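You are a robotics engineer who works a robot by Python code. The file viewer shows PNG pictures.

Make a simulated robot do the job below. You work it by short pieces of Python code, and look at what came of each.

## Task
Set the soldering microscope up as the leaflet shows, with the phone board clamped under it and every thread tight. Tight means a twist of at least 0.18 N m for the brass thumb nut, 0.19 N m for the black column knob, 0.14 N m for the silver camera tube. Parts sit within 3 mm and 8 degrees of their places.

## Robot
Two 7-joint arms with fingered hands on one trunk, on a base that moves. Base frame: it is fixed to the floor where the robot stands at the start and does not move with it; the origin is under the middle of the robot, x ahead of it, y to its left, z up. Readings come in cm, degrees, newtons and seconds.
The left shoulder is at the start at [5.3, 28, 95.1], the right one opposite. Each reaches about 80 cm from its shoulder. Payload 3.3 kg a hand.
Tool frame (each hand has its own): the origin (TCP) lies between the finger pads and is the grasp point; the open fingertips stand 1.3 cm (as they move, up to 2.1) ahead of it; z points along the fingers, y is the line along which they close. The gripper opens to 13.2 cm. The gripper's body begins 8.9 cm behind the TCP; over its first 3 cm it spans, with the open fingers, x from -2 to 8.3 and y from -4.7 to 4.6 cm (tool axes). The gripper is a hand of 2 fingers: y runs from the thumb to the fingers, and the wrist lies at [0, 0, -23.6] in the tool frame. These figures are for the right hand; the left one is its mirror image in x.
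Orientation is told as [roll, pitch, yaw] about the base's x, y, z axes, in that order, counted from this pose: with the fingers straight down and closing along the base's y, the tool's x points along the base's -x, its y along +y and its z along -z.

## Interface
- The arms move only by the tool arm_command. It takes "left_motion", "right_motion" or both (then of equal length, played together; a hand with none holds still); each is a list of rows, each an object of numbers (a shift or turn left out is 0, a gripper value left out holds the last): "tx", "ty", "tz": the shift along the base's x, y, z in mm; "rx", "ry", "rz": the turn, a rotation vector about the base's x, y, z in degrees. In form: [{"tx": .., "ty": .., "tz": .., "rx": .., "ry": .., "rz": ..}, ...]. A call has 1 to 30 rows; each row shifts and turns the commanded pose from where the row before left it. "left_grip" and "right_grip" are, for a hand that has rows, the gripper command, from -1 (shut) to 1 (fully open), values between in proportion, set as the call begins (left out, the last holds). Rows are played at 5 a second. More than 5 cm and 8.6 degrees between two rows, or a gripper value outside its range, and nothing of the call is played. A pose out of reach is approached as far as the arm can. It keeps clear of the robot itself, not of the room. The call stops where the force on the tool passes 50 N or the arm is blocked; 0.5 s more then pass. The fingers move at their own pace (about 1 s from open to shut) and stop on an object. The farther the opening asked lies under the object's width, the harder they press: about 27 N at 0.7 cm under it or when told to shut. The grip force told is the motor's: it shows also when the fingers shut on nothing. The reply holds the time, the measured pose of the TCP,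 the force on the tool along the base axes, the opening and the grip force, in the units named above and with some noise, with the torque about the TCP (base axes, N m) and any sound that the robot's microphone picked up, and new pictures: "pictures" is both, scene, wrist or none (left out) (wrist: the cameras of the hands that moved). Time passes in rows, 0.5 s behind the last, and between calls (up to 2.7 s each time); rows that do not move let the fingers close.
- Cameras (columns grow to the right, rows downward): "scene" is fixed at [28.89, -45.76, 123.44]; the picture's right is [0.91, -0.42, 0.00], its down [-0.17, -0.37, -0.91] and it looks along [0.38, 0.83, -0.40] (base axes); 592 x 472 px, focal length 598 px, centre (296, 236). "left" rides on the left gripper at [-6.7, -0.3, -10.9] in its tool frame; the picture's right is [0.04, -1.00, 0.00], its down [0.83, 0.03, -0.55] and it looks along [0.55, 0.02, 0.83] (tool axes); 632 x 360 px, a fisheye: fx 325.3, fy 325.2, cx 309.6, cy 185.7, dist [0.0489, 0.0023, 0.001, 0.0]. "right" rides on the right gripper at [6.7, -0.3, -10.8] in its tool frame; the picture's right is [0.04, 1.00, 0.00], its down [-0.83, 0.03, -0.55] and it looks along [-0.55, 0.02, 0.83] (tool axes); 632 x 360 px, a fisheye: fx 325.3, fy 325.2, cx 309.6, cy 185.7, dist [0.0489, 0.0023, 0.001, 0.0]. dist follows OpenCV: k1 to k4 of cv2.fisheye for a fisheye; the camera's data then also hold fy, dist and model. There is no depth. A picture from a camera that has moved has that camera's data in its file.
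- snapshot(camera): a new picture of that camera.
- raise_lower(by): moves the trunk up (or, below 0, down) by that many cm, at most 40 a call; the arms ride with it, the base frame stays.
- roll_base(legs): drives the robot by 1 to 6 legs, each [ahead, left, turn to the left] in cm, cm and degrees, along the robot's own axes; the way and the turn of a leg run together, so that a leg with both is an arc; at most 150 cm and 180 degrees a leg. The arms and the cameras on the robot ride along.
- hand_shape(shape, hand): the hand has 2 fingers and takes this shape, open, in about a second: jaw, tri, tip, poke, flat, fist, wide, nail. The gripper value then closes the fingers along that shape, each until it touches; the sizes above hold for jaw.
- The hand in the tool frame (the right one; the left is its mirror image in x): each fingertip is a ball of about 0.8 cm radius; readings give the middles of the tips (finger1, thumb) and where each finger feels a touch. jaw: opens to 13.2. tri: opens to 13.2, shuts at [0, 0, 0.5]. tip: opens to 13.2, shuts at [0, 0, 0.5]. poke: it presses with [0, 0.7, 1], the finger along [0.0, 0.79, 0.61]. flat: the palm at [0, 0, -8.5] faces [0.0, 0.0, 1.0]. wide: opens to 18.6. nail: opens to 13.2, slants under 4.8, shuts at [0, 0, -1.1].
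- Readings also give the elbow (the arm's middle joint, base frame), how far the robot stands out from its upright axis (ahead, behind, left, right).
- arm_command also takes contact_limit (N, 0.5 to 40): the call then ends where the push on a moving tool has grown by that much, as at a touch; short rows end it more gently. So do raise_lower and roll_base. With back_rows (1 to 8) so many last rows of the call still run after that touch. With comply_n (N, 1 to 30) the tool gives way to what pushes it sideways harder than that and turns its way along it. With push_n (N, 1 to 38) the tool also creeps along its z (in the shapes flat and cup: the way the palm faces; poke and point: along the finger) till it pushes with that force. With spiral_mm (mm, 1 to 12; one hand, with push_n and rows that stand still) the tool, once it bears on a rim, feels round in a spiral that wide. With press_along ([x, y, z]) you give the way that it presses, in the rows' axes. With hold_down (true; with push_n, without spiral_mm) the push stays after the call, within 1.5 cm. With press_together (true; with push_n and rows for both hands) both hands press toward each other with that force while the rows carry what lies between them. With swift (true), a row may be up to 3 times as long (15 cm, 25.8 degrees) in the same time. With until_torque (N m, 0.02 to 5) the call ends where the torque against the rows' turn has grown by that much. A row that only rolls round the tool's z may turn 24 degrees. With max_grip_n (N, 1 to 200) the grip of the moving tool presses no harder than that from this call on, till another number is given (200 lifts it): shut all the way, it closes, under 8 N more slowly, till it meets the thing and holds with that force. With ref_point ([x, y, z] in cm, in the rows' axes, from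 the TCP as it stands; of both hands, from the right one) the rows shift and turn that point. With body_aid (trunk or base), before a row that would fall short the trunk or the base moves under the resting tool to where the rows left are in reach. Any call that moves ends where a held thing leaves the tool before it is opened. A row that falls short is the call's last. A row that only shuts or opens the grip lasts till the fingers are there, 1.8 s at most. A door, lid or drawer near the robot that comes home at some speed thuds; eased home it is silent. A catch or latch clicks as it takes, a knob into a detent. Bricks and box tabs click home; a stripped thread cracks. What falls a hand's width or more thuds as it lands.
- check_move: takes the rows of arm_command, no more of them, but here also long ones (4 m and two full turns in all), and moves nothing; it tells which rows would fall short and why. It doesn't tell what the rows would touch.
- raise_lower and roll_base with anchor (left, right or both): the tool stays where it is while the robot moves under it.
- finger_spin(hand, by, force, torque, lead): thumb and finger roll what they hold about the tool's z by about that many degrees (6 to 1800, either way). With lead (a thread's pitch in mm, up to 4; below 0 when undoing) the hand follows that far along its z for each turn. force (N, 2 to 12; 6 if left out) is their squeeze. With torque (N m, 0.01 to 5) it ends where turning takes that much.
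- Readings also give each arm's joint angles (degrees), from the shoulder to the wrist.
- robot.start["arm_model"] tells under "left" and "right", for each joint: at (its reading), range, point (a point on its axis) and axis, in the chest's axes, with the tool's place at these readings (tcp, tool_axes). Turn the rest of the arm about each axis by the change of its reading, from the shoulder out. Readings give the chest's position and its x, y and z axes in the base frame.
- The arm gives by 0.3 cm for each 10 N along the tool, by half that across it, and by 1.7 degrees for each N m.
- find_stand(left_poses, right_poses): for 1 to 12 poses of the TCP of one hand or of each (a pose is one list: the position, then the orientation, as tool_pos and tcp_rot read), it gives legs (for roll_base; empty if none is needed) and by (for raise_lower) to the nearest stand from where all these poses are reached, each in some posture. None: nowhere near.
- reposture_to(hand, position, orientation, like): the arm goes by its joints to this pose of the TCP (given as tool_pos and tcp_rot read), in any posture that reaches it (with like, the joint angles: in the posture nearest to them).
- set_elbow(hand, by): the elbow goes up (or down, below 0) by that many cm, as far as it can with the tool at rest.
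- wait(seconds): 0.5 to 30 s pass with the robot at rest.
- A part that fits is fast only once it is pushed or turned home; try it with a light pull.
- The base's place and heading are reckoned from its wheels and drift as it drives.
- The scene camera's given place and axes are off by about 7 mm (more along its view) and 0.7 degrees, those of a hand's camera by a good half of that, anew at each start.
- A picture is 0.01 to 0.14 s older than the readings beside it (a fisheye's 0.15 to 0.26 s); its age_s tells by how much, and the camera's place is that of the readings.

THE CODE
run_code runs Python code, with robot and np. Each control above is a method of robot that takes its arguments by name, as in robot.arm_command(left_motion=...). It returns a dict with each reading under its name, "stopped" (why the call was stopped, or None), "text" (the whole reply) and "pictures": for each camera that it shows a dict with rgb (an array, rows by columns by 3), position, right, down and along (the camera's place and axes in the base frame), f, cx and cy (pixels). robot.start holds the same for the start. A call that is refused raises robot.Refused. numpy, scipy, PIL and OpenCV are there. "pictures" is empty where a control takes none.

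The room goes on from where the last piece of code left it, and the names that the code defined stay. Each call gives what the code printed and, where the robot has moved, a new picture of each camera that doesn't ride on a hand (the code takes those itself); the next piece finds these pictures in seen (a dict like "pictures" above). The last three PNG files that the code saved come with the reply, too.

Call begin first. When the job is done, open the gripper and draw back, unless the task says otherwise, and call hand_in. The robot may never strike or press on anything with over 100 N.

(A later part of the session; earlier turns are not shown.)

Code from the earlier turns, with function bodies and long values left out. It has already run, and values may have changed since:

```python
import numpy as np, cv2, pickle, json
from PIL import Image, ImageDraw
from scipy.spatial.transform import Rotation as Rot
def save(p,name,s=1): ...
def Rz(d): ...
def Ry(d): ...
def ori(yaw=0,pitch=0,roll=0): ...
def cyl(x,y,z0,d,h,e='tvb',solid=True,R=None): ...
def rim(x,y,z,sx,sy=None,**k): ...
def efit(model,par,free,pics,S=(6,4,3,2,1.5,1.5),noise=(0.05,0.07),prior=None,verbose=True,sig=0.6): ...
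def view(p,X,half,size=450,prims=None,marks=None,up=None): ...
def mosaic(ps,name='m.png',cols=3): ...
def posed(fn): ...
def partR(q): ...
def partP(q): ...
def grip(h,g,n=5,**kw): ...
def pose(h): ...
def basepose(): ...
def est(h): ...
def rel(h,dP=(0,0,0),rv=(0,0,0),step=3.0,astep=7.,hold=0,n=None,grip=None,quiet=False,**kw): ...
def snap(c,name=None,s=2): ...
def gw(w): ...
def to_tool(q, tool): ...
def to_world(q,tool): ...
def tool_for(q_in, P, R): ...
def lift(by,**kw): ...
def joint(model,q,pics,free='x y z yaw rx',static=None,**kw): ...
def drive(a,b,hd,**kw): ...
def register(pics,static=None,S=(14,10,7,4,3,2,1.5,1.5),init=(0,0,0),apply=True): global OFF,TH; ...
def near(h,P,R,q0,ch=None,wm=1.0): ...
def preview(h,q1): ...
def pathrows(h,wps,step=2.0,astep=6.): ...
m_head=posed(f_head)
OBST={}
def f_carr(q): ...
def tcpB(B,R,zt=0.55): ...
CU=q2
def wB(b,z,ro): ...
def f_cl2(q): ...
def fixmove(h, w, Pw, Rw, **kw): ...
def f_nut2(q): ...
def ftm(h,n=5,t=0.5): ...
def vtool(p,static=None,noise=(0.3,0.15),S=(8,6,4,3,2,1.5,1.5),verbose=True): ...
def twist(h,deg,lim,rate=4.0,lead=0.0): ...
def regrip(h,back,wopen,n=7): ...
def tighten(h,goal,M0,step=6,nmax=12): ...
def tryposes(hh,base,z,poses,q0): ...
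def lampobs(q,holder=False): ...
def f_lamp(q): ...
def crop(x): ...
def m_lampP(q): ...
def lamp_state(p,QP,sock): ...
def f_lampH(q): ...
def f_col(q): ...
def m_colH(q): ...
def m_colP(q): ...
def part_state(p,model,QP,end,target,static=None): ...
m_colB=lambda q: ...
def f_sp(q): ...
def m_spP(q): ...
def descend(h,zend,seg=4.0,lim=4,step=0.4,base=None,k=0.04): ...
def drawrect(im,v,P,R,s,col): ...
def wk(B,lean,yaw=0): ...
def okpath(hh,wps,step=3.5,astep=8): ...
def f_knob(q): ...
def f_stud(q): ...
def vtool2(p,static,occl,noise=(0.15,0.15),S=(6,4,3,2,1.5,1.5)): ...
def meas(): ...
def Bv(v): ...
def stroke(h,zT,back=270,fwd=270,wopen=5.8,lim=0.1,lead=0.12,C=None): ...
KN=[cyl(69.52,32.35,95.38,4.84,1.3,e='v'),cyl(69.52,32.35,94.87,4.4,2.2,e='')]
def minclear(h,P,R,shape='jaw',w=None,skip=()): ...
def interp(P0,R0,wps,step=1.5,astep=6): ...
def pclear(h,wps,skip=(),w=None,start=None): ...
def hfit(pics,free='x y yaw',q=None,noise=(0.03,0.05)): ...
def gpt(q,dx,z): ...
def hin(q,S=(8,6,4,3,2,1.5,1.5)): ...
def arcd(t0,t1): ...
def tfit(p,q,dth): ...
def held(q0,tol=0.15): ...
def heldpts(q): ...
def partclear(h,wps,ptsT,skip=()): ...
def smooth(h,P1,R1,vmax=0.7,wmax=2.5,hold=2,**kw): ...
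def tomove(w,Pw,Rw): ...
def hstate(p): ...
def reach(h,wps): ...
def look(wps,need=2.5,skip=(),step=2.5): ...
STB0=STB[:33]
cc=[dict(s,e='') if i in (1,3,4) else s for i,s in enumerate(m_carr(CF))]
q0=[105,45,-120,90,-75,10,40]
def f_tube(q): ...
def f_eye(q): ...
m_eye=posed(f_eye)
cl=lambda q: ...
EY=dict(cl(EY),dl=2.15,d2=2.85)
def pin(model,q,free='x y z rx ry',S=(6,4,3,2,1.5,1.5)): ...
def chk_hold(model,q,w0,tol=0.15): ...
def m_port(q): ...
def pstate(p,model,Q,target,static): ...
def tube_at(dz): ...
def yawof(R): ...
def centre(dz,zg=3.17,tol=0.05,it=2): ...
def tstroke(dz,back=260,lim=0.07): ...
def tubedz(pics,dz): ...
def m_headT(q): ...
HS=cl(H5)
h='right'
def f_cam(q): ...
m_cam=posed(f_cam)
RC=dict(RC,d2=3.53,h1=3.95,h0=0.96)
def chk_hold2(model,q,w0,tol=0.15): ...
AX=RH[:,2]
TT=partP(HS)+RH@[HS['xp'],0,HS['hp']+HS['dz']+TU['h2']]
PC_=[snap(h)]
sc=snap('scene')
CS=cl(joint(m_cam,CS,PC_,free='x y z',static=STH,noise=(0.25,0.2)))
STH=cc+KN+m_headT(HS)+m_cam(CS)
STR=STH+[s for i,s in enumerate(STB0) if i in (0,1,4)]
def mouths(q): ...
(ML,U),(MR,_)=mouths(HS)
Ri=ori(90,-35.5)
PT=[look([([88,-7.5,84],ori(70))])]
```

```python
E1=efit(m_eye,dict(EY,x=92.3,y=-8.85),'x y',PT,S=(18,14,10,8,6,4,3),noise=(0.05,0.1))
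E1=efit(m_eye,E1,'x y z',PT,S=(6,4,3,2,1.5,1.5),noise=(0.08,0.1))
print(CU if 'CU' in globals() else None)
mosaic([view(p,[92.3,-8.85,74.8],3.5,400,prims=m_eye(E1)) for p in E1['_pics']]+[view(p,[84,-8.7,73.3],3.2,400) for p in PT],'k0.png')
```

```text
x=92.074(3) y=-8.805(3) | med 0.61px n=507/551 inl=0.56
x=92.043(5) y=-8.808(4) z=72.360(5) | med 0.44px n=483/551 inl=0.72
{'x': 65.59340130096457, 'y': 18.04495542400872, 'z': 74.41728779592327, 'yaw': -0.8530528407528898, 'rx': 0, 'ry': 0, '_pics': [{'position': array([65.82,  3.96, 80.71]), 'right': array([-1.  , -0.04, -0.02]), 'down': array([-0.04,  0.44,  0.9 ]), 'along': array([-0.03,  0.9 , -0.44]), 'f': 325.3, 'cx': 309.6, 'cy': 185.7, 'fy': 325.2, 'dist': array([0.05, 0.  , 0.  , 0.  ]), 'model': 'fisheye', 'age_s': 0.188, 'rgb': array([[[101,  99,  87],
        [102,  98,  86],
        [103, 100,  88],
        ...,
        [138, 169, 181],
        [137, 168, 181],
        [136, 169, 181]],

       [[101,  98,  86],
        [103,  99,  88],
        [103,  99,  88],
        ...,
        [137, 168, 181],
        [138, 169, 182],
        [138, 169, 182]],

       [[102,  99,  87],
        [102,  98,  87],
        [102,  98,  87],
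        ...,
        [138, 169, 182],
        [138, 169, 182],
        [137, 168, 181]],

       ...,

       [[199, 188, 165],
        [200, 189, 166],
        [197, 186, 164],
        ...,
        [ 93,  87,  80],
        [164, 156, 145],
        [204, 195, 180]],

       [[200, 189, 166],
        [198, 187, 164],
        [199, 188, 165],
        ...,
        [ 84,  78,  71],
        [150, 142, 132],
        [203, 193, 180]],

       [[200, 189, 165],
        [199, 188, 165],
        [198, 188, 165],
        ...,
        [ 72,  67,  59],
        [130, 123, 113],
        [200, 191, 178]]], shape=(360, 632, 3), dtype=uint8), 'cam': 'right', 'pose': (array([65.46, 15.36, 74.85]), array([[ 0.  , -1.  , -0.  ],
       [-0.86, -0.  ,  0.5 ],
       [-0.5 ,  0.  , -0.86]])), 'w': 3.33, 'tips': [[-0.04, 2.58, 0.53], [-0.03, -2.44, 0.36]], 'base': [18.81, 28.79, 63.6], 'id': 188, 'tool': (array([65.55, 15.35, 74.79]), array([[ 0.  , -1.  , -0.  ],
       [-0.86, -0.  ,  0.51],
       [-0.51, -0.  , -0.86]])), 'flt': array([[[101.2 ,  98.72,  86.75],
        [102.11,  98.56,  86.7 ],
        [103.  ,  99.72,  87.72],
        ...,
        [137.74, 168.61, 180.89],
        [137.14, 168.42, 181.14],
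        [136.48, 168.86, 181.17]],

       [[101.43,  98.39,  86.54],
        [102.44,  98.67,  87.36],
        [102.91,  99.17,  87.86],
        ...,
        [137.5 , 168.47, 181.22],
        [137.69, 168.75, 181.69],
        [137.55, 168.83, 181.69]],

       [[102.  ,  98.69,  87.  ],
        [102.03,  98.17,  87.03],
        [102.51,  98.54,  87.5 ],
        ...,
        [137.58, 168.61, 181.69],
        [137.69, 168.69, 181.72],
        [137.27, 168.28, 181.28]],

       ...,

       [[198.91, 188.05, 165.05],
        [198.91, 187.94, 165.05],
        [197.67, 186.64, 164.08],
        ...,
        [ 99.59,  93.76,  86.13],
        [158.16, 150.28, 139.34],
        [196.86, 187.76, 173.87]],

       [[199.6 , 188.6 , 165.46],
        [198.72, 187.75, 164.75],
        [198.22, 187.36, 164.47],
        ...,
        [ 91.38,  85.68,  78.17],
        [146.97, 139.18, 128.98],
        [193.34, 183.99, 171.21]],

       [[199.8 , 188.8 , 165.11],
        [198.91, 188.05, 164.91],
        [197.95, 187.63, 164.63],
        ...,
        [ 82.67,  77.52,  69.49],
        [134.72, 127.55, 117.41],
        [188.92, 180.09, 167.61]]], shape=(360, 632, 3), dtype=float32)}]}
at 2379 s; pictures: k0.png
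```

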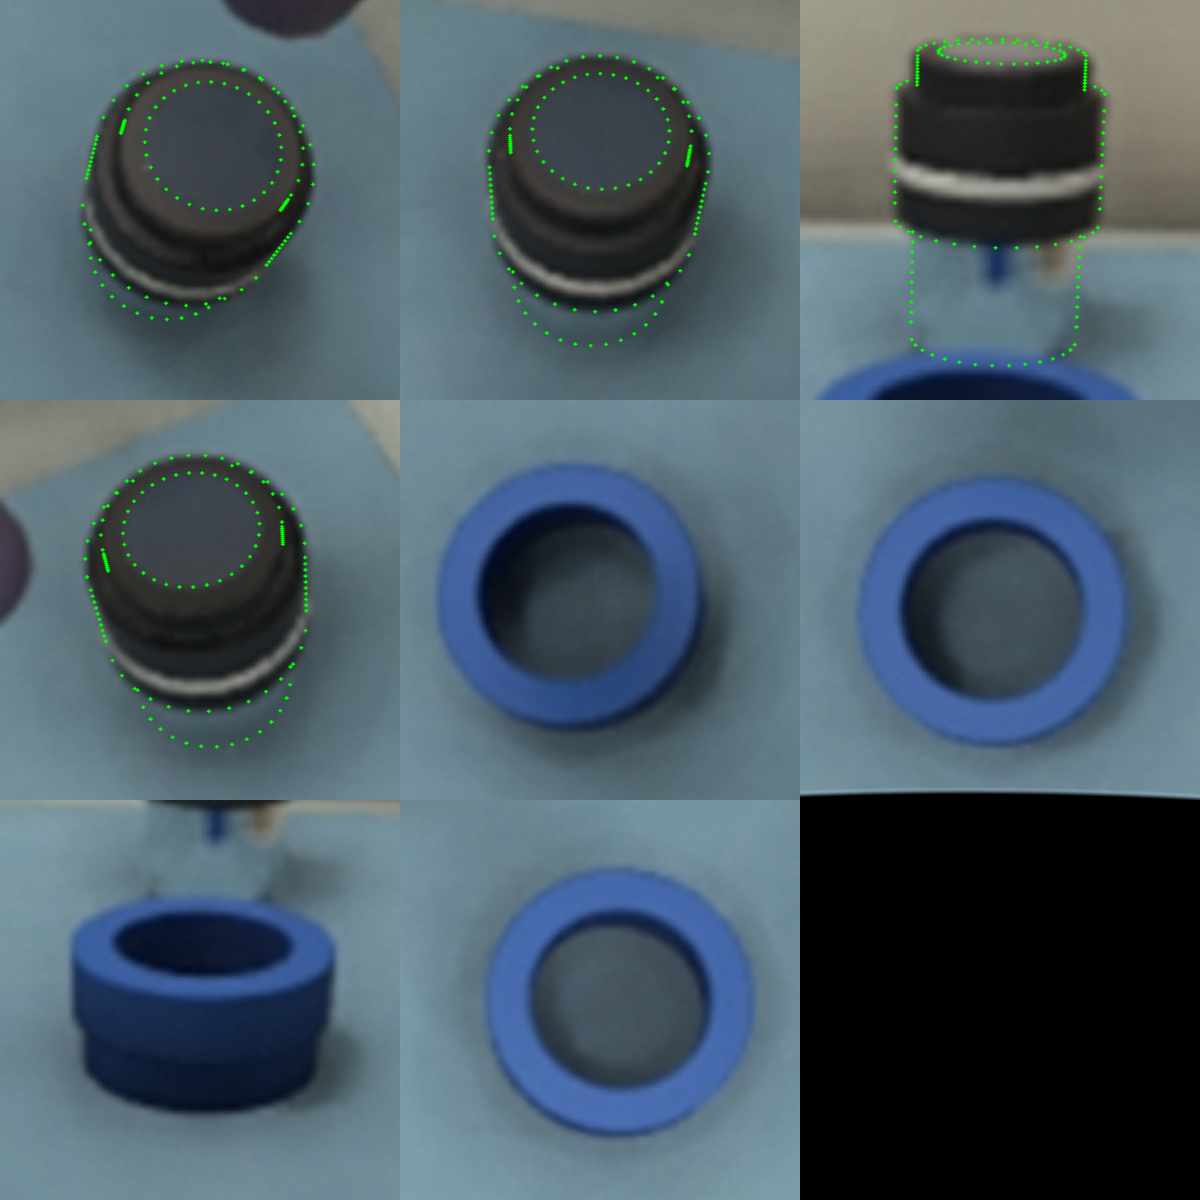

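```python
def f_eye(q):
    return [cyl(0,0,0,q['d0'],q['h0'],e=''),cyl(0,0,q['h0'],q['d1'],q['h1']-q['h0'],e='fvb'),cyl(0,0,q['h1'],q['d2'],q['h2']-q['h1'],e='fv'),rim(0,0,q['h2'],q['dl']),
            cyl(0,0,q['zb'],q['d1']+0.04,q['hb'],e='tb')]
m_eye=posed(f_eye)
E1=efit(m_eye,dict(cl(E1),z=72.4,d2=3.05,zb=2.8,hb=0.32),'x y h0 d1 h1 d2 h2 dl zb hb',PT,S=(4,3,2,1.5,1.5),noise=(0.08,0.1))
def f_cup(q):
    return [cyl(0,0,0,q['d0'],q['h0'],e='vb'),cyl(0,0,q['h0'],q['d1'],q['h1']-q['h0'],e='tv'),rim(0,0,q['h1'],q['di'])]
m_cup=posed(f_cup)
C1=dict(x=83.8,y=-8.7,z=72.4,rx=0,ry=0,yaw=0,d0=3.85,h0=0.7,d1=4.15,h1=1.74,di=2.85)
C1=efit(m_cup,C1,'x y',PT,S=(14,10,8,6,4,3),noise=(0.05,0.1))
C1=efit(m_cup,C1,'x y d0 d1 h1 di',PT,S=(4,3,2,1.5,1.5),noise=(0.08,0.1))
mosaic([view(p,[92.1,-8.85,74.8],3.5,400,prims=m_eye(E1)) for p in E1['_pics']]+[view(p,[84,-8.7,73.3],3.2,400,prims=m_cup(C1)) for p in C1['_pics']],'k0.png')
```

```text
x=91.903(7) y=-8.795(4) h0=2.327(9) d1=3.486(2) h1=4.506(8) d2=3.006(2) h2=5.138(8) dl=2.142(2) zb=3.085(8) hb=-0.001(2) | med 0.32px n=513/580 inl=0.78
x=83.745(3) y=-8.725(3) | med 0.29px n=366/368 inl=0.86
x=83.699(4) y=-8.732(4) d0=3.755(2) d1=4.087(1) h1=1.988(2) di=2.773(1) | med 0.19px n=366/366 inl=0.94
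at 2379 s; pictures: k0.png
```

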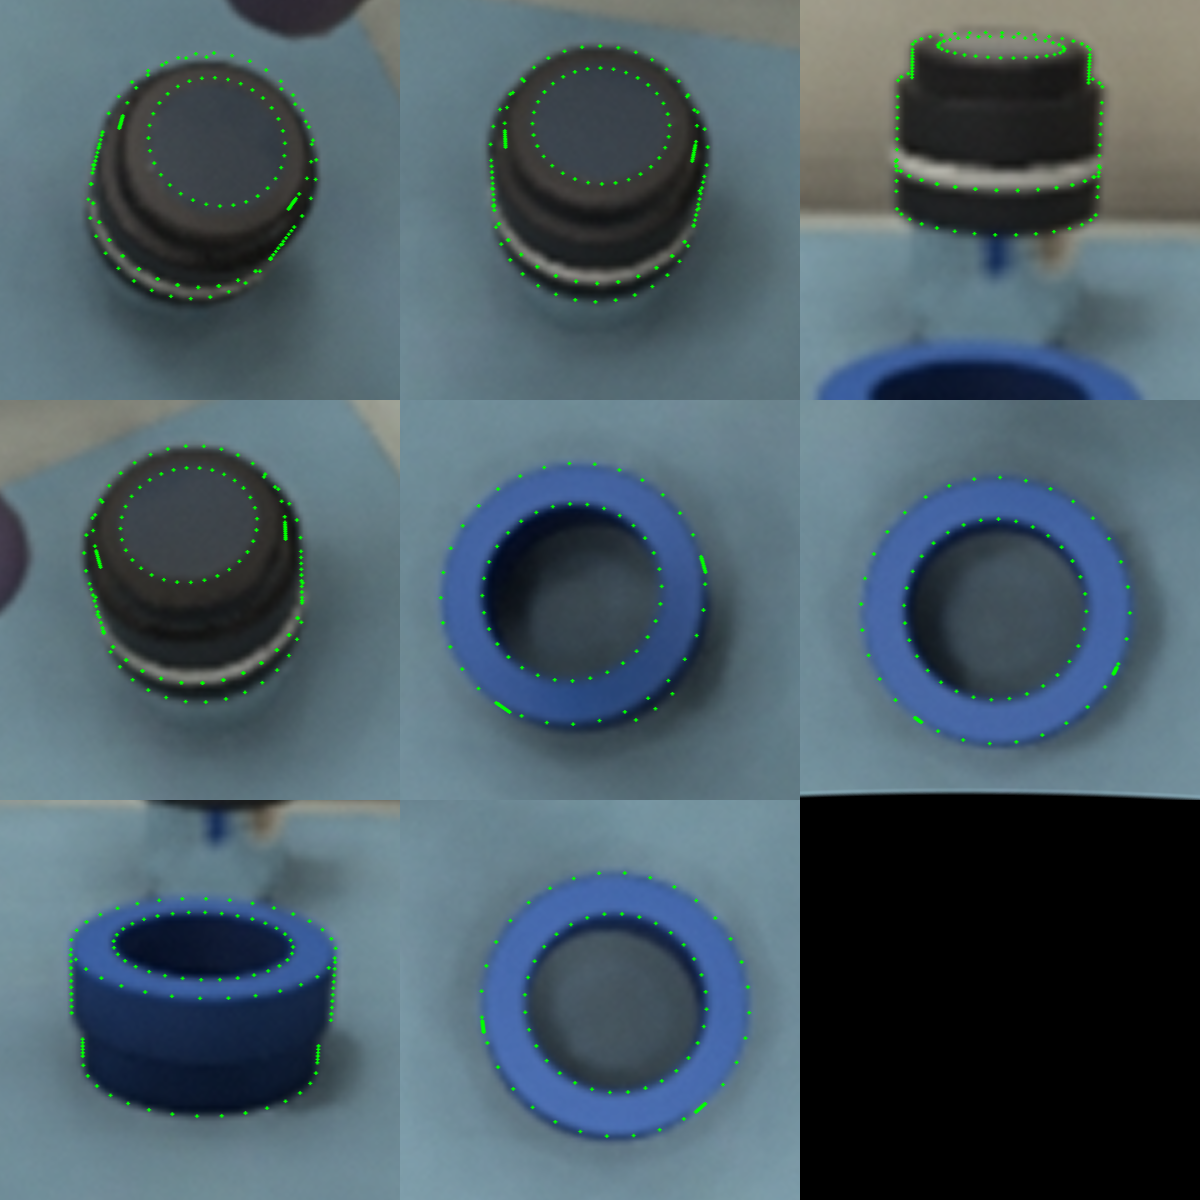

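```python
EY=dict(cl(E1),h0=2.25,d1=3.52,h1=4.43,d2=3.03,h2=5.06,dl=2.15,zb=3.0,hb=0.3,x=91.97,y=-8.8,z=72.45)
CP1=dict(cl(C1),h1=1.9); OBST['eye1']=m_eye(EY); OBST['cup1']=m_cup(CP1)
Rg=ori(0,-10)
def tcp_eye(q,Rg,zg=3.55): return partP(q)+partR(q)@[0,0,zg]-Rg[:,2]*0.48
grip(h,gw(5.2),4)
p1=look([(tcp_eye(EY,Rg)+[0,0,7],Rg),(tcp_eye(EY,Rg)+[0,0,3],Rg)],need=0.5,step=1.5)
T1=efit(m_eye,EY,'x y z',[p1],S=(8,6,4,3,2,1.5,1.5),noise=None)
p2=look([(tcp_eye(T1,Rg),Rg)],need=0.3,step=0.8)
T2=efit(m_eye,cl(T1),'x y z',[p2],S=(6,4,3,2,1.5,1.5),noise=None)
print('want',tcp_eye(T2,Rg),'is',p2['tool'][0])
mosaic([view(p2,partP(T2)+[0,0,3],4,700,prims=m_eye(T2))],'k1.png')
```

```text
r P=[87.02 -8.76 83.92] rpy=[  0.   -0.3 -29.9] w=5.11 g=0.1 F=[-0.1  0.2  0.2] M=[-0.   -0.02 -0.02] q=[64, 90, -84, 81, -70, 3, 70]
min clear (1.5, 'eye1', [0, 3, 0]) at [91.9 -8.8 79.5]
r P=[91.89 -8.49 79.57] rpy=[-0.2 -9.9 -0.3] w=5.11 g=0.1 F=[0.1 0.2 0.3] M=[ 0.04 -0.02  0.01] q=[57, 86, -87, 76, -51, -2, 40]
x=91.976(2) y=-8.712(0) z=72.420(3) | med 0.55px n=142/144 inl=0.66
min clear (0.7, 'eye1', [0, -3, 0]) at [91.9 -8.7 77.5]
r P=[91.75 -8.78 76.53] rpy=[ -0.1 -10.    0.3] w=5.11 g=0.0 F=[0.5 0.2 0.1] M=[-0.01 -0.01 -0.03] q=[53, 82, -89, 71, -45, 0, 40]
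x=91.964(2) y=-8.827(0) z=72.466(2) | med 0.50px n=138/141 inl=0.65
want [91.88 -8.83 76.49] is [91.84 -8.73 76.47]
at 2384 s; pictures: scene, k1.png
```

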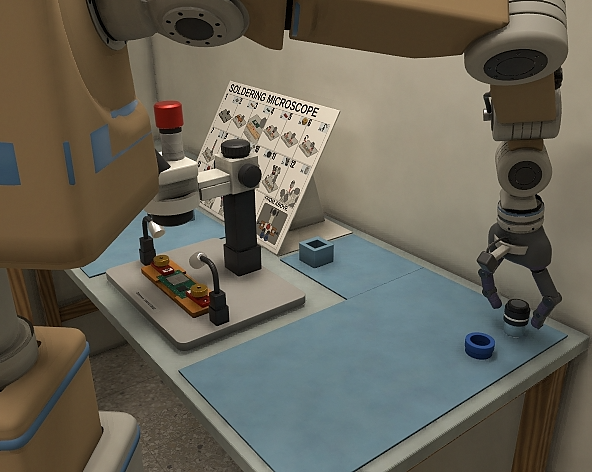

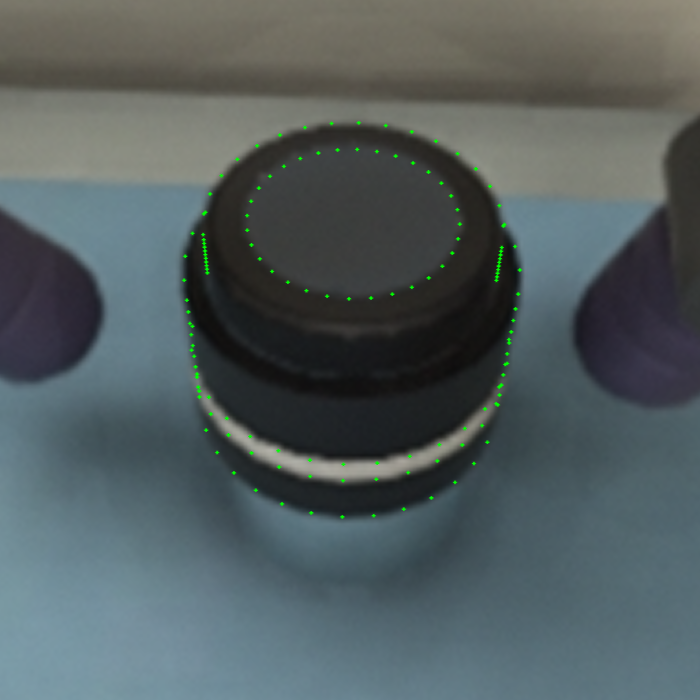

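```python
rel(h,[0.06,-0.13,0],n=1,hold=2)
p2=snap(h); T2=efit(m_eye,cl(T2),'x y z',[p2],S=(6,4,3,2,1.5,1.5),noise=None); print('want',tcp_eye(T2,Rg),'is',p2['tool'][0])
QE0=to_tool(cl(T2),p2['tool']); print(partP(QE0))
grip(h,gw(3.9),3); grip(h,-1,7,max_grip_n=7)
QE,p=pin(m_eye,QE0,'x y z'); Q5,_=pin(m_eye,QE)
rel(h,[0,0,0.8],n=4,hold=2); Q4,p=pin(m_eye,QE,'x y z'); Q5,_=pin(m_eye,QE)
rel(h,[0,0,1.5],n=4,hold=2); Q4,p=pin(m_eye,QE,'x y z'); Q5,_=pin(m_eye,QE)
mosaic([view(p,est(h)[0]+[0,0,-0.7],4,700,prims=m_eye(to_world(Q4,p['tool'])))],'k1.png')
```

```text
r P=[91.85 -8.82 76.33] rpy=[-0.1 -9.9  0.3] w=5.11 g=0.0 F=[0.2 0.4 0.2] M=[ 0.02  0.05 -0.02] q=[52, 82, -89, 71, -45, 0, 39]
x=91.970(2) y=-8.797(0) z=72.354(2) | med 0.51px n=136/141 inl=0.65
want [91.89 -8.8  76.38] is [91.94 -8.8  76.25]
[0.64 0.01 3.85]
r P=[91.86 -8.82 76.34] rpy=[ -0.1 -10.    0.3] w=3.99 g=0.1 F=[-0.   0.1  0.1] M=[ 0.    0.01 -0.01] q=[52, 82, -89, 71, -45, 0, 39]
r P=[91.85 -8.85 76.34] rpy=[ -0.1 -10.    0.3] w=3.21 g=6.8 F=[-0.  -0.   0.1] M=[0. 0. 0.] q=[52, 82, -89, 71, -45, 0, 39] | right_touch: [[0.01, 1.85, 0.54], [0.08, -1.85, 0.37]]
x=0.602(1) y=0.098(1) z=3.938(2) | med 0.39px n=120/135 inl=0.64
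  world [91.98 -8.74 72.35] rx,ry,yaw [ 0.03 -0.08  0.01]
x=0.676(2) y=0.072(2) z=3.924(2) rx=-0.400(30) ry=1.109(33) | med 0.31px n=118/134 inl=0.77
  world [91.92 -8.77 72.33] rx,ry,yaw [-0.38  1.04  0.01]
r P=[91.99 -8.92 77.13] rpy=[ -0.1 -10.    0.3] w=3.21 g=7.0 F=[-0.1  0.2 -1.1] M=[-0.03 -0.01  0.  ] q=[53, 83, -88, 72, -47, 0, 39] | right_touch: [[-0.01, 1.81, 0.42], [0.03, -1.77, 0.46]]
x=0.606(1) y=0.101(1) z=3.938(2) | med 0.47px n=118/136 inl=0.71
  world [92.06 -8.79 73.15] rx,ry,yaw [ 0.01 -0.08  0.02]
x=0.672(2) y=0.067(2) z=3.927(2) rx=-0.467(32) ry=1.009(34) | med 0.31px n=112/135 inl=0.81
  world [92.02 -8.84 73.15] rx,ry,yaw [-0.47  0.94  0.01]
r P=[91.86 -8.94 78.68] rpy=[ -0.1 -10.    0.3] w=3.21 g=7.2 F=[-0.5  0.  -0.9] M=[-0.03  0.04 -0.03] q=[55, 85, -87, 74, -50, -1, 39] | right_touch: [[0.0, 1.84, 0.48], [0.1, -1.86, 0.38]]
x=0.613(1) y=0.099(1) z=3.932(2) | med 0.43px n=112/135 inl=0.69
  world [92.03 -8.84 74.68] rx,ry,yaw [-0.01 -0.07  0.02]
x=0.679(2) y=0.072(2) z=3.928(2) rx=-0.425(31) ry=1.129(33) | med 0.29px n=111/135 inl=0.80
  world [91.96 -8.89 74.67] rx,ry,yaw [-0.44  1.08  0.02]
at 2390 s; pictures: scene, k1.png
```

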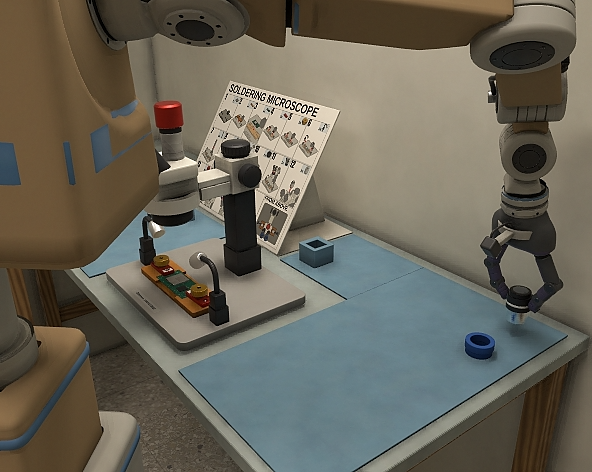

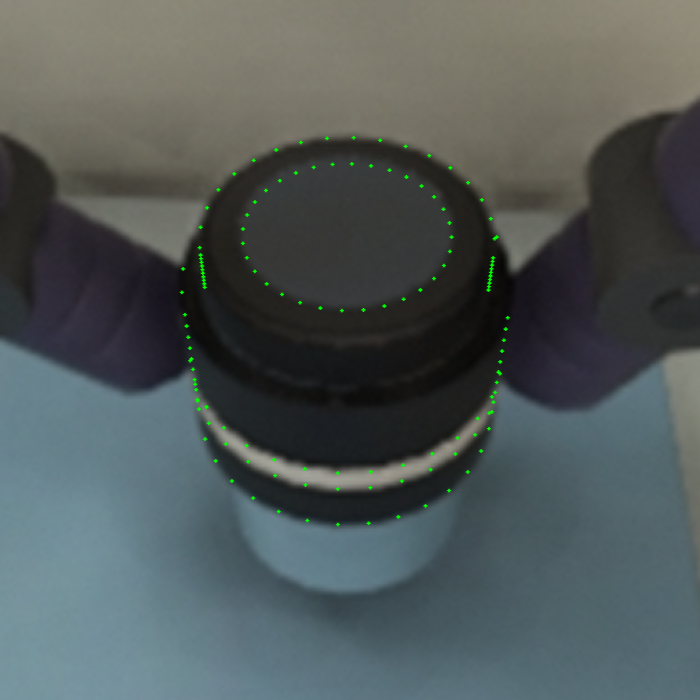

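```python
OBST.pop('eye1',None); QE=cl(QE)
Rv0=ori(0,-10)
smooth(h,[88,-6,87],Rv0,vmax=1.0); _,p=chk_hold(m_eye,QE,3.21)
wps=[([80,2,90],Rz(45)@Rv0),([73,8,91],Rz(90)@Rv0)]
assert reach(h,wps); pclear(h,wps)
for P_,R_ in wps: smooth(h,P_,R_,vmax=1.1,wmax=4); _,p=chk_hold(m_eye,QE,3.21)
lift(9,contact_limit=15); _,p=chk_hold(m_eye,QE,3.21)
tryposes(h,(14,26,30),131.5,[('anch',pose(h)[0],pose(h)[1],0),('next',[56,10,100],pose(h)[1],0)],q0)
tryposes(h,(2,38,12),131.5,[('next',[56,10,100],pose(h)[1],0)],q0)
```

```text
r P=[88.09 -5.88 87.1 ] rpy=[  0.1 -10.   -0.1] w=3.21 g=6.9 F=[ 0.1 -0.5 -0.9] M=[-0.01 -0.04  0.01] q=[62, 95, -77, 97, -68, -8, 51] | right_touch: [[0.09, 1.8, 0.5], [0.09, -1.82, 0.35]]
x=0.620(1) y=0.100(0) z=3.919(2) | med 0.38px n=117/136 inl=0.65
  world [88.14 -5.84 83.08] rx,ry,yaw [ 0.19 -0.13 -0.28]
min clear (11.9, 'cup1', [0, -2, 0]) at [87.1 -5.  87.4]
r P=[80.12  1.94 90.  ] rpy=[ 0.3 -9.9 44.6] w=3.2 g=7.5 F=[ 0.2  0.4 -0.7] M=[0.   0.01 0.  ] q=[64, 96, -71, 121, -73, -6, 28] | right_touch: [[-0.02, 1.84, 0.56], [-0.02, -1.78, 0.42]]
x=0.634(1) y=0.105(0) z=3.899(2) | med 0.42px n=125/135 inl=0.66
  world [80.02  2.09 86.05] rx,ry,yaw [ 0.25  0.15 44.61]
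r P=[73.02  8.09 91.06] rpy=[  0.3 -10.1  89.8] w=3.2 g=7.3 F=[-0.3  0.2 -0.6] M=[ 0.05  0.03 -0.01] q=[65, 88, -65, 132, -79, -2, 1] | right_touch: [[-0.05, 1.78, 0.48], [-0.02, -1.77, 0.52]]
x=0.648(1) y=0.110(0) z=3.959(2) | med 0.44px n=123/136 inl=0.70
  world [72.91  8.09 87.02] rx,ry,yaw [ 0.18  0.28 89.69]
l P=[ 29.05  54.73 110.85] rpy=[  -0.3    0.1 -132.1] w=11.59 g=0.1 F=[ 0.1 -0.2  1.6] M=[ 0.02 -0.03 -0.02] q=[116, 33, -98, 124, -84, 22, 90] | right_touch: [[-0.04, 1.8, 0.56], [-0.01, -1.8, 0.48]]
r P=[ 72.94   8.06 100.09] rpy=[  0.3 -10.2  89.8] w=3.22 g=7.2 F=[ 1.   0.2 -1. ] M=[ 0.    0.   -0.04] q=[42, 87, -42, 131, -81, -2, 1]
chest [ 24.49  16.54 131.01] [-59.4, 16.7]
x=0.673(1) y=0.073(0) z=3.894(2) | med 0.40px n=129/132 inl=0.74
  world [72.86  8.08 96.13] rx,ry,yaw [ 0.32  0.44 89.62]
anch [ 105   58 -118   81  -68   16  -36] 0.01 | next [ 107   72 -114  132  -70   -1   -1] 0.02 | 
next [ 102   41 -120   66  -66   25  -50] 0.01 |
at 2408 s; pictures: scene
```

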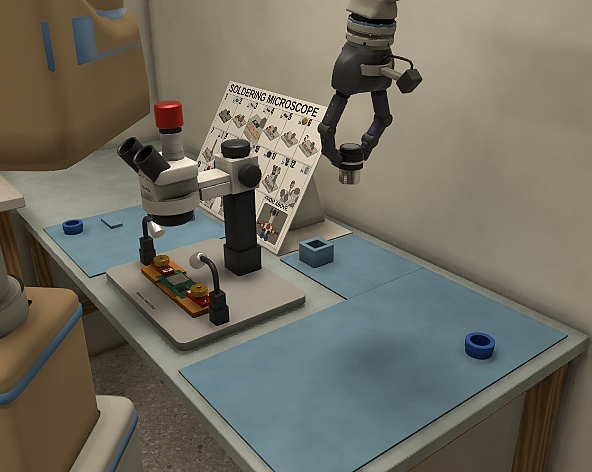

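```python
drive(14,26,30,anchor='right'); _,p=chk_hold(m_eye,QE,3.21)
Rv1=Rz(90)@Rv0
assert reach(h,[([57,10,100],Rv1)]); pclear(h,[([57,10,100],Rv1)])
smooth(h,[57,10,100],Rv1,vmax=1.1); _,p=chk_hold(m_eye,QE,3.21)
drive(2,37,13,anchor='right'); _,p=chk_hold(m_eye,QE,3.21)
save(p,'k0.png',2)
```

```text
l P=[ 21.71  63.97 110.92] rpy=[  -0.2    0.2 -136.1] w=11.59 g=0.1 F=[-0.1  0.7  0.6] M=[-0.    0.02  0.02] q=[116, 33, -98, 124, -84, 22, 90] | right_touch: [[0.02, 1.87, 0.44], [-0.04, -1.74, 0.42]] / cut short: leg 2
r P=[72.92  8.03 99.97] rpy=[ -0.1 -10.   90. ] w=3.22 g=7.8 F=[-0.1 -0.1 -0.2] M=[ 0.   -0.03 -0.01] q=[38, 88, -38, 97, -82, 4, -37]
base [13.56 26.14 44.21] [35.6, 30.9, 47.6, 63.0]
x=0.679(1) y=0.070(0) z=3.876(2) | med 0.38px n=128/132 inl=0.80
  world [72.87  8.01 96.04] rx,ry,yaw [ 0.11  0.04 89.76]
min clear (16.7, 'head', [0, 2, 0]) at [ 57.  10. 100.]
r P=[57.03  9.71 99.92] rpy=[ -0.1 -10.   90. ] w=3.22 g=6.6 F=[ 0.3 -0.3 -0.8] M=[ 0.   -0.04 -0.03] q=[32, 106, -49, 144, -60, -4, -4] | right_touch: [[-0.02, 1.75, 0.55], [0.07, -1.79, 0.49]]
x=0.643(1) y=0.064(0) z=3.964(2) | med 0.45px n=124/133 inl=0.73
  world [56.99  9.92 95.93] rx,ry,yaw [ 0.12  0.1  89.78]
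l P=[ 14.53  73.87 110.93] rpy=[  -0.3    0.2 -143.1] w=11.59 g=0.0 F=[0.4 1.  0.1] M=[ 0.02 -0.01 -0.01] q=[116, 33, -98, 124, -84, 21, 90] | right_touch: [[0.0, 1.81, 0.48], [0.01, -1.86, 0.54]] / cut short: leg 2
r P=[57.03  9.64 99.79] rpy=[ 0.2 -9.9 89.9] w=3.21 g=6.7 F=[-0.3 -0.5 -0.7] M=[ 0.   -0.02  0.04] q=[23, 96, -32, 100, -73, 11, -45]
base [ 2.13 37.17 37.11] [35.6, 30.6, 47.5, 64.8]
x=0.636(1) y=0.063(0) z=3.987(2) | med 0.43px n=126/132 inl=0.67
  world [56.97  9.7  95.77] rx,ry,yaw [ 0.02  0.33 89.71]
at 2424 s; pictures: scene, k0.png
```

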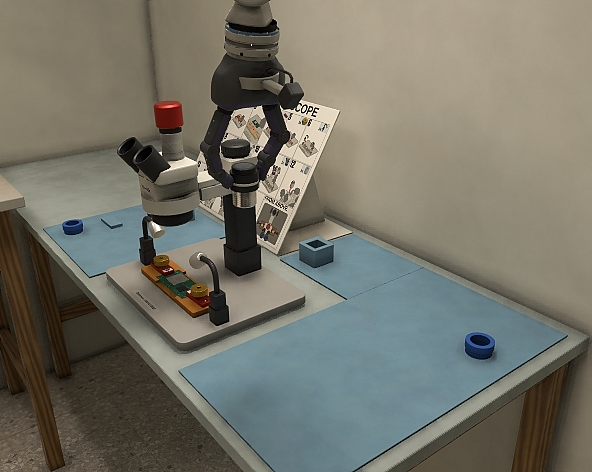

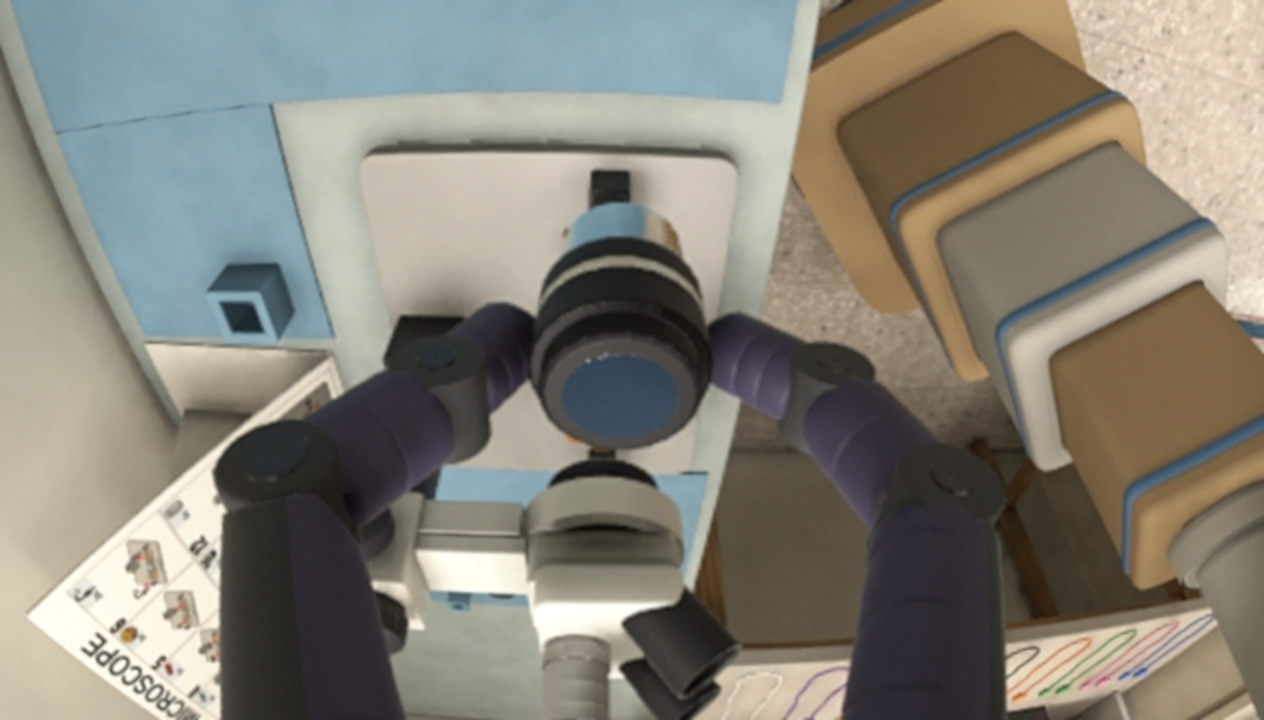

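```python
B=basepose(); drive(B[0],B[1],25); _,p=chk_hold(m_eye,QE,3.21)
wps=[([56,10,100],Rv1)]
s=robot.check_move(right_motion=pathrows(h,wps,3.5,8))['text']; print(s[:600])
q1,e=near(h,*pose(h),[105,60,-120,100,-70,10,-30]); print(q1.round(0),e); preview(h,q1)
```

```text
l P=[ 21.99  70.41 110.92] rpy=[  -0.2    0.1 -155.3] w=11.59 g=0.1 F=[-0.2  1.1 -0.3] M=[0.   0.02 0.01] q=[116, 33, -98, 124, -84, 21, 90] | right_touch: [[-0.04, 1.8, 0.49], [-0.01, -1.81, 0.52]]
r P=[49.97 -1.22 99.9 ] rpy=[ 0.2 -9.9 77.8] w=3.21 g=6.8 F=[ 0.4  0.6 -1.5] M=[0.   0.02 0.02] q=[23, 96, -32, 100, -73, 11, -45]
base [ 2.26 36.85 25.01] [35.6, 30.6, 47.6, 64.7]
x=0.645(1) y=0.067(0) z=3.969(2) | med 0.48px n=128/133 inl=0.65
  world [49.93 -1.16 95.88] rx,ry,yaw [ 0.1   0.32 77.61]
every row is in reach
right fingertips at the last pose, as now bent (base frame): [[50.1, 22.5, 99.5], [54.7, 23.6, 99.5]]
[ -8. 111. -22. 104. -47.  19. -35.] 0.0016845640520451266
  tcp [ 50.  -2. 100.] tilt 10 elb [ 30. -14. 133.] j5 [ 48.  -6. 130.]
  tcp [ 50.  -2. 100.] tilt 10 elb [ 30. -14. 135.] j5 [ 48.  -6. 130.]
  tcp [ 50.  -2. 100.] tilt 9 elb [ 30. -13. 136.] j5 [ 47.  -6. 130.]
  tcp [ 50.  -2. 100.] tilt 9 elb [ 30. -13. 138.] j5 [ 47.  -6. 130.]
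  tcp [ 50.  -2. 100.] tilt 9 elb [ 31. -12. 139.] j5 [ 47.  -5. 130.]
  tcp [ 50.  -1. 100.] tilt 9 elb [ 31. -11. 140.] j5 [ 47.  -5. 130.]
at 2425 s; pictures: scene
```

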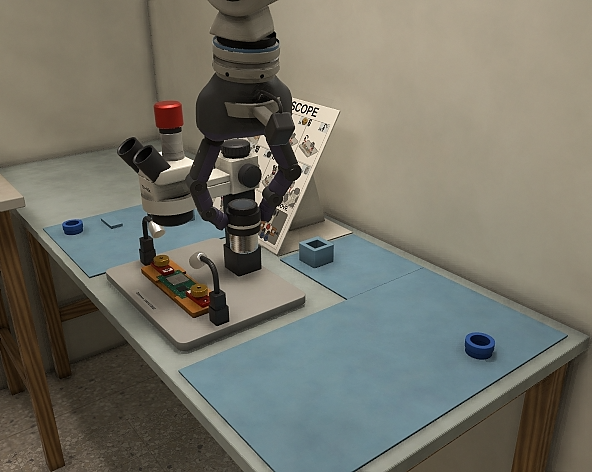

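```python
smooth(h,[56,10,100],Rv1,vmax=1.0); _,p=chk_hold(m_eye,QE,3.21)
B=basepose(); drive(B[0],B[1],14); _,p=chk_hold(m_eye,QE,3.21)
RU=Ry(-35.5)@Rz(90)
def eyetool(Q,M,U,s,yaw=90):
    R=Rot.align_vectors([U,[0,1,0]],[[0,0,1],(Rz(yaw).T@[0,1,0])],weights=[1000,1])[0].as_matrix()
    return tool_for(Q,M+U*s,R)
Pp,Rp=eyetool(QE,MR,U,2.5); print(Pp,Rp.round(2))
wps=[([54,10,103],Rv1),([50,20,105],Rot.from_rotvec(0.5*Rot.from_matrix(Rp@Rv1.T).as_rotvec()).as_matrix()@Rv1),(Pp,Rp),eyetool(QE,MR,U,-2.25)]
print(robot.check_move(right_motion=pathrows(h,wps,3.5,8))['text'][:600])
```

```text
r P=[56.1   9.89 99.96] rpy=[ 0.1 -9.9 89.8] w=3.21 g=7.0 F=[ 0.1  0.1 -1.1] M=[ 0.01 -0.    0.03] q=[94, 70, -95, 88, -81, 8, -46] | right_touch: [[0.04, 1.78, 0.5], [0.01, -1.77, 0.46]]
x=0.632(1) y=0.064(0) z=4.002(2) | med 0.39px n=125/131 inl=0.69
  world [56.02 10.02 95.94] rx,ry,yaw [ 0.09  0.19 89.65]
l P=[ 28.08  66.1  110.86] rpy=[  -0.1    0.  -166.5] w=11.59 g=0.0 F=[ 0.4 -0.9 -0.3] M=[-0.   -0.01  0.01] q=[117, 33, -97, 124, -84, 22, 90] | right_touch: [[0.0, 1.78, 0.51], [0.06, -1.74, 0.48]]
r P=[49.86 -0.05 99.93] rpy=[ 0.1 -9.9 78.6] w=3.21 g=7.0 F=[-0.8 -0.1 -0.2] M=[-0.02  0.05 -0.01] q=[94, 70, -95, 88, -81, 8, -46]
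base [ 2.26 37.02 13.81] [43.3, 30.8, 47.6, 60.4]
x=0.652(1) y=0.065(0) z=3.957(2) | med 0.38px n=127/133 inl=0.74
  world [49.8   0.   95.94] rx,ry,yaw [ 0.06  0.21 78.38]
[ 48.38  29.24 104.25] [[ 0.11 -0.81  0.57]
 [-0.98 -0.    0.18]
 [-0.14 -0.58 -0.8 ]]
every row is in reach
right fingertips at the last pose, as now bent (base frame): [[41.4, 40.3, 98.7], [45.1, 41.2, 101.5]]
at 2431 s; pictures: scene
```

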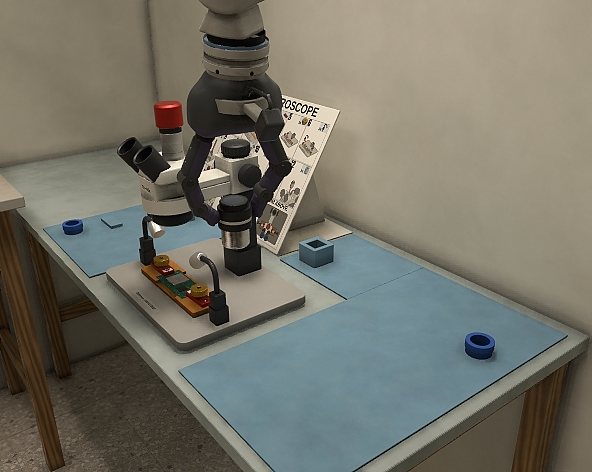

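```python
def partpts(model,q):
    out=[]
    for s in model(q):
        if not s['solid']: continue
        for t in np.linspace(0,2*np.pi,16,endpoint=False):
            for zz in (0,s['h']): out.append(s['c']+s['R']@[s['r']*np.cos(t),s['r']*np.sin(t),zz])
    return np.array(out)
w2=wps[:2]+[(Pp+[-0.5,-3.5,1.5],Rp)]
pclear(h,w2); partclear(h,w2,partpts(m_eye,QE))
PS=[]
for P_,R_ in w2:
    smooth(h,P_,R_,vmax=1.0,wmax=2.5); _,p=chk_hold(m_eye,QE,3.21); PS.append(p)
q,st_=register(PS[1:],static=STR,S=(24,18,14,10,7,4,3,2,1.5,1.5))
mosaic([view(p,[55,31,98],10,700,prims=st_) for p in q['_pics']],'k1.png')
```

```text
min clear (7.0, 'head', [0, 2, 0]) at [ 47.9  25.7 105.8]
part clear (3.22, 'head', array([ 48.7,  23.4, 105.5]))
r P=[ 53.9   10.14 103.12] rpy=[ -0.2 -10.1  90. ] w=3.21 g=7.0 F=[-0.3 -0.3 -0.4] M=[-0.03  0.02 -0.02] q=[109, 50, -115, 83, -73, 20, -43] | right_touch: [[0.0, 1.79, 0.5], [0.08, -1.81, 0.49]]
x=0.632(1) y=0.063(0) z=3.998(2) | med 0.40px n=121/131 inl=0.69
  world [53.92 10.13 99.03] rx,ry,yaw [ 0.17  0.03 89.75]
r P=[ 49.99  19.98 105.02] rpy=[-18.   -9.6  93.3] w=3.08 g=6.9 F=[ 0.3 -0.3 -0.5] M=[ 0.02 -0.   -0.02] q=[109, 50, -107, 120, -70, -7, -9] | right_touch: [[-0.01, 1.75, 0.44], [0.05, -1.69, 0.52]]
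x=0.630(1) y=0.112(0) z=4.032(2) | med 0.29px n=111/130 inl=0.78
  world [ 51.15  20.08 101.09] rx,ry,yaw [  0.26 -17.65  90.03]
r P=[ 47.8   25.8  105.78] rpy=[-36.1  -8.   96. ] w=3.12 g=6.8 F=[-0.2 -0.3 -0.9] M=[-0.    0.03 -0.03] q=[114, 29, -119, 136, -71, -34, 25] | right_touch: [[0.06, 1.74, 0.5], [0.03, -1.69, 0.46]]
x=0.622(1) y=0.126(1) z=4.063(2) | med 0.40px n=110/132 inl=0.69
  world [ 50.16  25.86 102.35] rx,ry,yaw [  0.29 -35.55  90.13]
x=0.214(4) y=-0.028(4) z=-0.052(2) yaw=-0.338(7) | med 0.41px n=812/1146 inl=0.72
TH 13.453616799764712 OFF [-0.38 -0.14  0.  ] base [ 2.02 36.72 14.15]
at 2442 s; pictures: scene, k1.png
```

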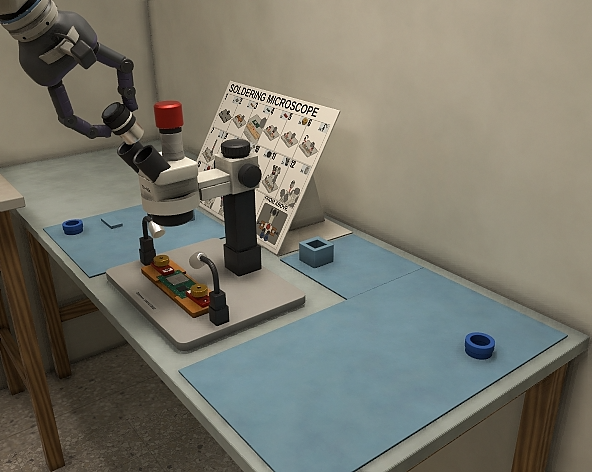

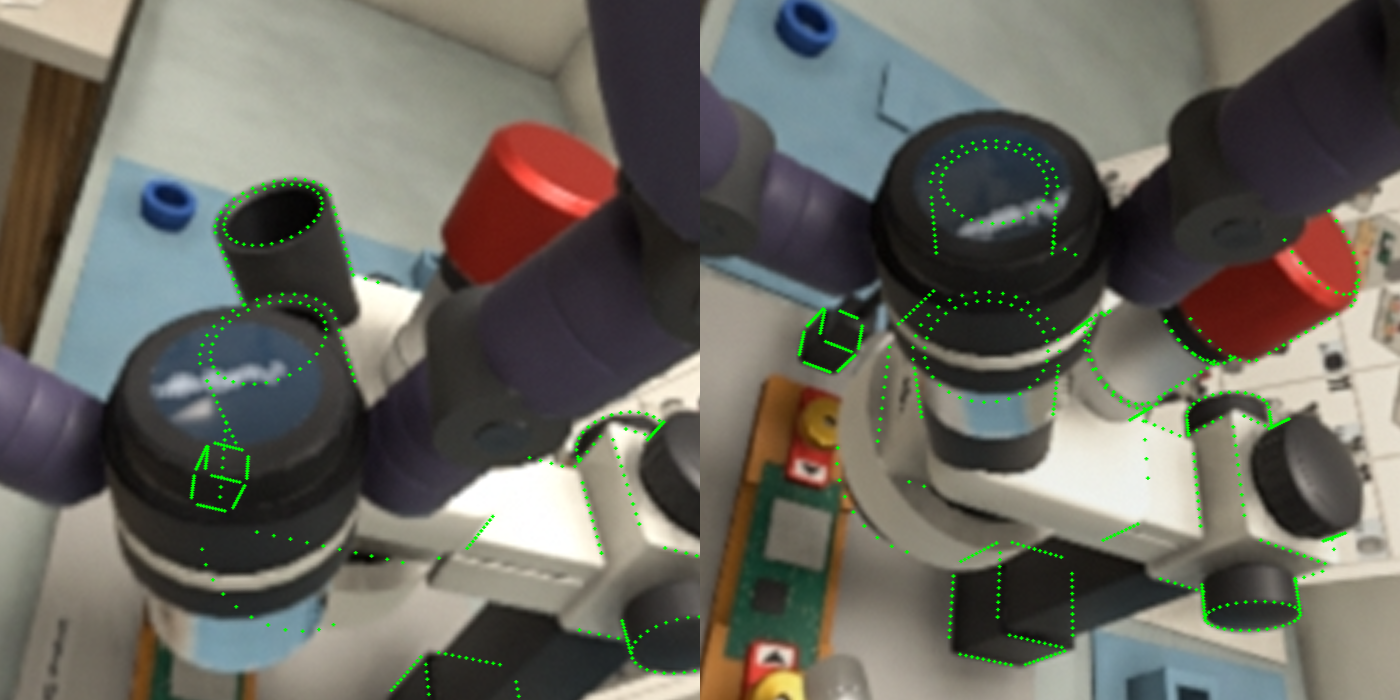

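```python
def f_eyeB(q):
    s=f_eye(q); s[0]=dict(s[0],e='vb'); return s
m_eyeB=posed(f_eyeB)
QE,p=pin(m_eyeB,cl(QE),'x y z'); Q5,_=pin(m_eyeB,cl(QE)); QE=cl(QE)
Pp,Rp=eyetool(QE,MR,U,2.5)
assert reach(h,[(Pp,Rp)]); partclear(h,[(Pp,Rp)],partpts(m_eye,QE))
smooth(h,Pp,Rp,vmax=0.6,hold=3)
Q5,p=pin(m_eyeB,QE); Q3,_=pin(m_eyeB,QE,'x y z')
def estate(p,model,Q,M,U,static):
    Pv,Rv,pp=vtool(p,list(static)+[dict(x,e='') for x in model(to_world(Q,p['tool']))],verbose=True)
    w=to_world(Q,(Pv,Rv)); d=partP(w)-M; N=np.cross([0,1,0],U); N/=np.linalg.norm(N); Bb=np.cross(U,N); ax=partR(w)[:,2]
    print('vis-read',(Pv-p['tool'][0]).round(2),'| along %.2f  n %.2f  b %.2f | tilt n %.1f b %.1f'%(d@U,d@N,d@Bb,np.degrees(ax@N),np.degrees(ax@Bb))); return w,pp
w,pp=estate(p,m_eyeB,cl(Q5),MR,U,STR)
mosaic([view(pp,MR+U*2,6,900,prims=STR+m_eyeB(w))],'k1.png')
sc=snap('scene'); Image.fromarray(sc['rgb'][90:190,95:195]).resize((900,900),Image.BICUBIC).save('k0.png')
```

```text
x=0.624(1) y=0.122(0) z=4.061(2) | med 0.42px n=123/154 inl=0.67
  world [ 49.95  25.87 102.36] rx,ry,yaw [  0.4  -35.56  90.45]
x=0.503(2) y=0.092(1) z=4.086(2) rx=-0.503(18) ry=-1.734(27) | med 0.42px n=130/155 inl=0.70
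  world [ 50.    25.99 102.37] rx,ry,yaw [  2.56 -36.03  91.71]
part clear (2.5, 'head', array([ 48.3,  29.2, 104.4]))
r P=[ 48.16  29.24 104.37] rpy=[-36.   -8.   96.2] w=3.12 g=7.3 F=[-0.4 -0.2 -0.6] M=[0.03 0.02 0.01] q=[110, 22, -118, 129, -70, -34, 26] | right_touch: [[0.08, 1.82, 0.48], [0.06, -1.74, 0.46]]
x=0.539(2) y=0.092(1) z=4.089(2) rx=-0.563(20) ry=-1.052(27) | med 0.39px n=123/155 inl=0.72
  world [ 50.6   29.43 100.96] rx,ry,yaw [  1.68 -36.05  91.07]
x=0.614(1) y=0.128(1) z=4.077(2) | med 0.45px n=120/154 inl=0.68
  world [ 50.58  29.35 100.93] rx,ry,yaw [  0.36 -35.5   90.32]
 | med 0.42px n=460/555 inl=0.72
vis-read [-0.    0.02  0.17] | along 2.62  n 0.08  b 0.11 | tilt n -0.6 b -1.2
at 2445 s; pictures: scene, k1.png, k0.png
```

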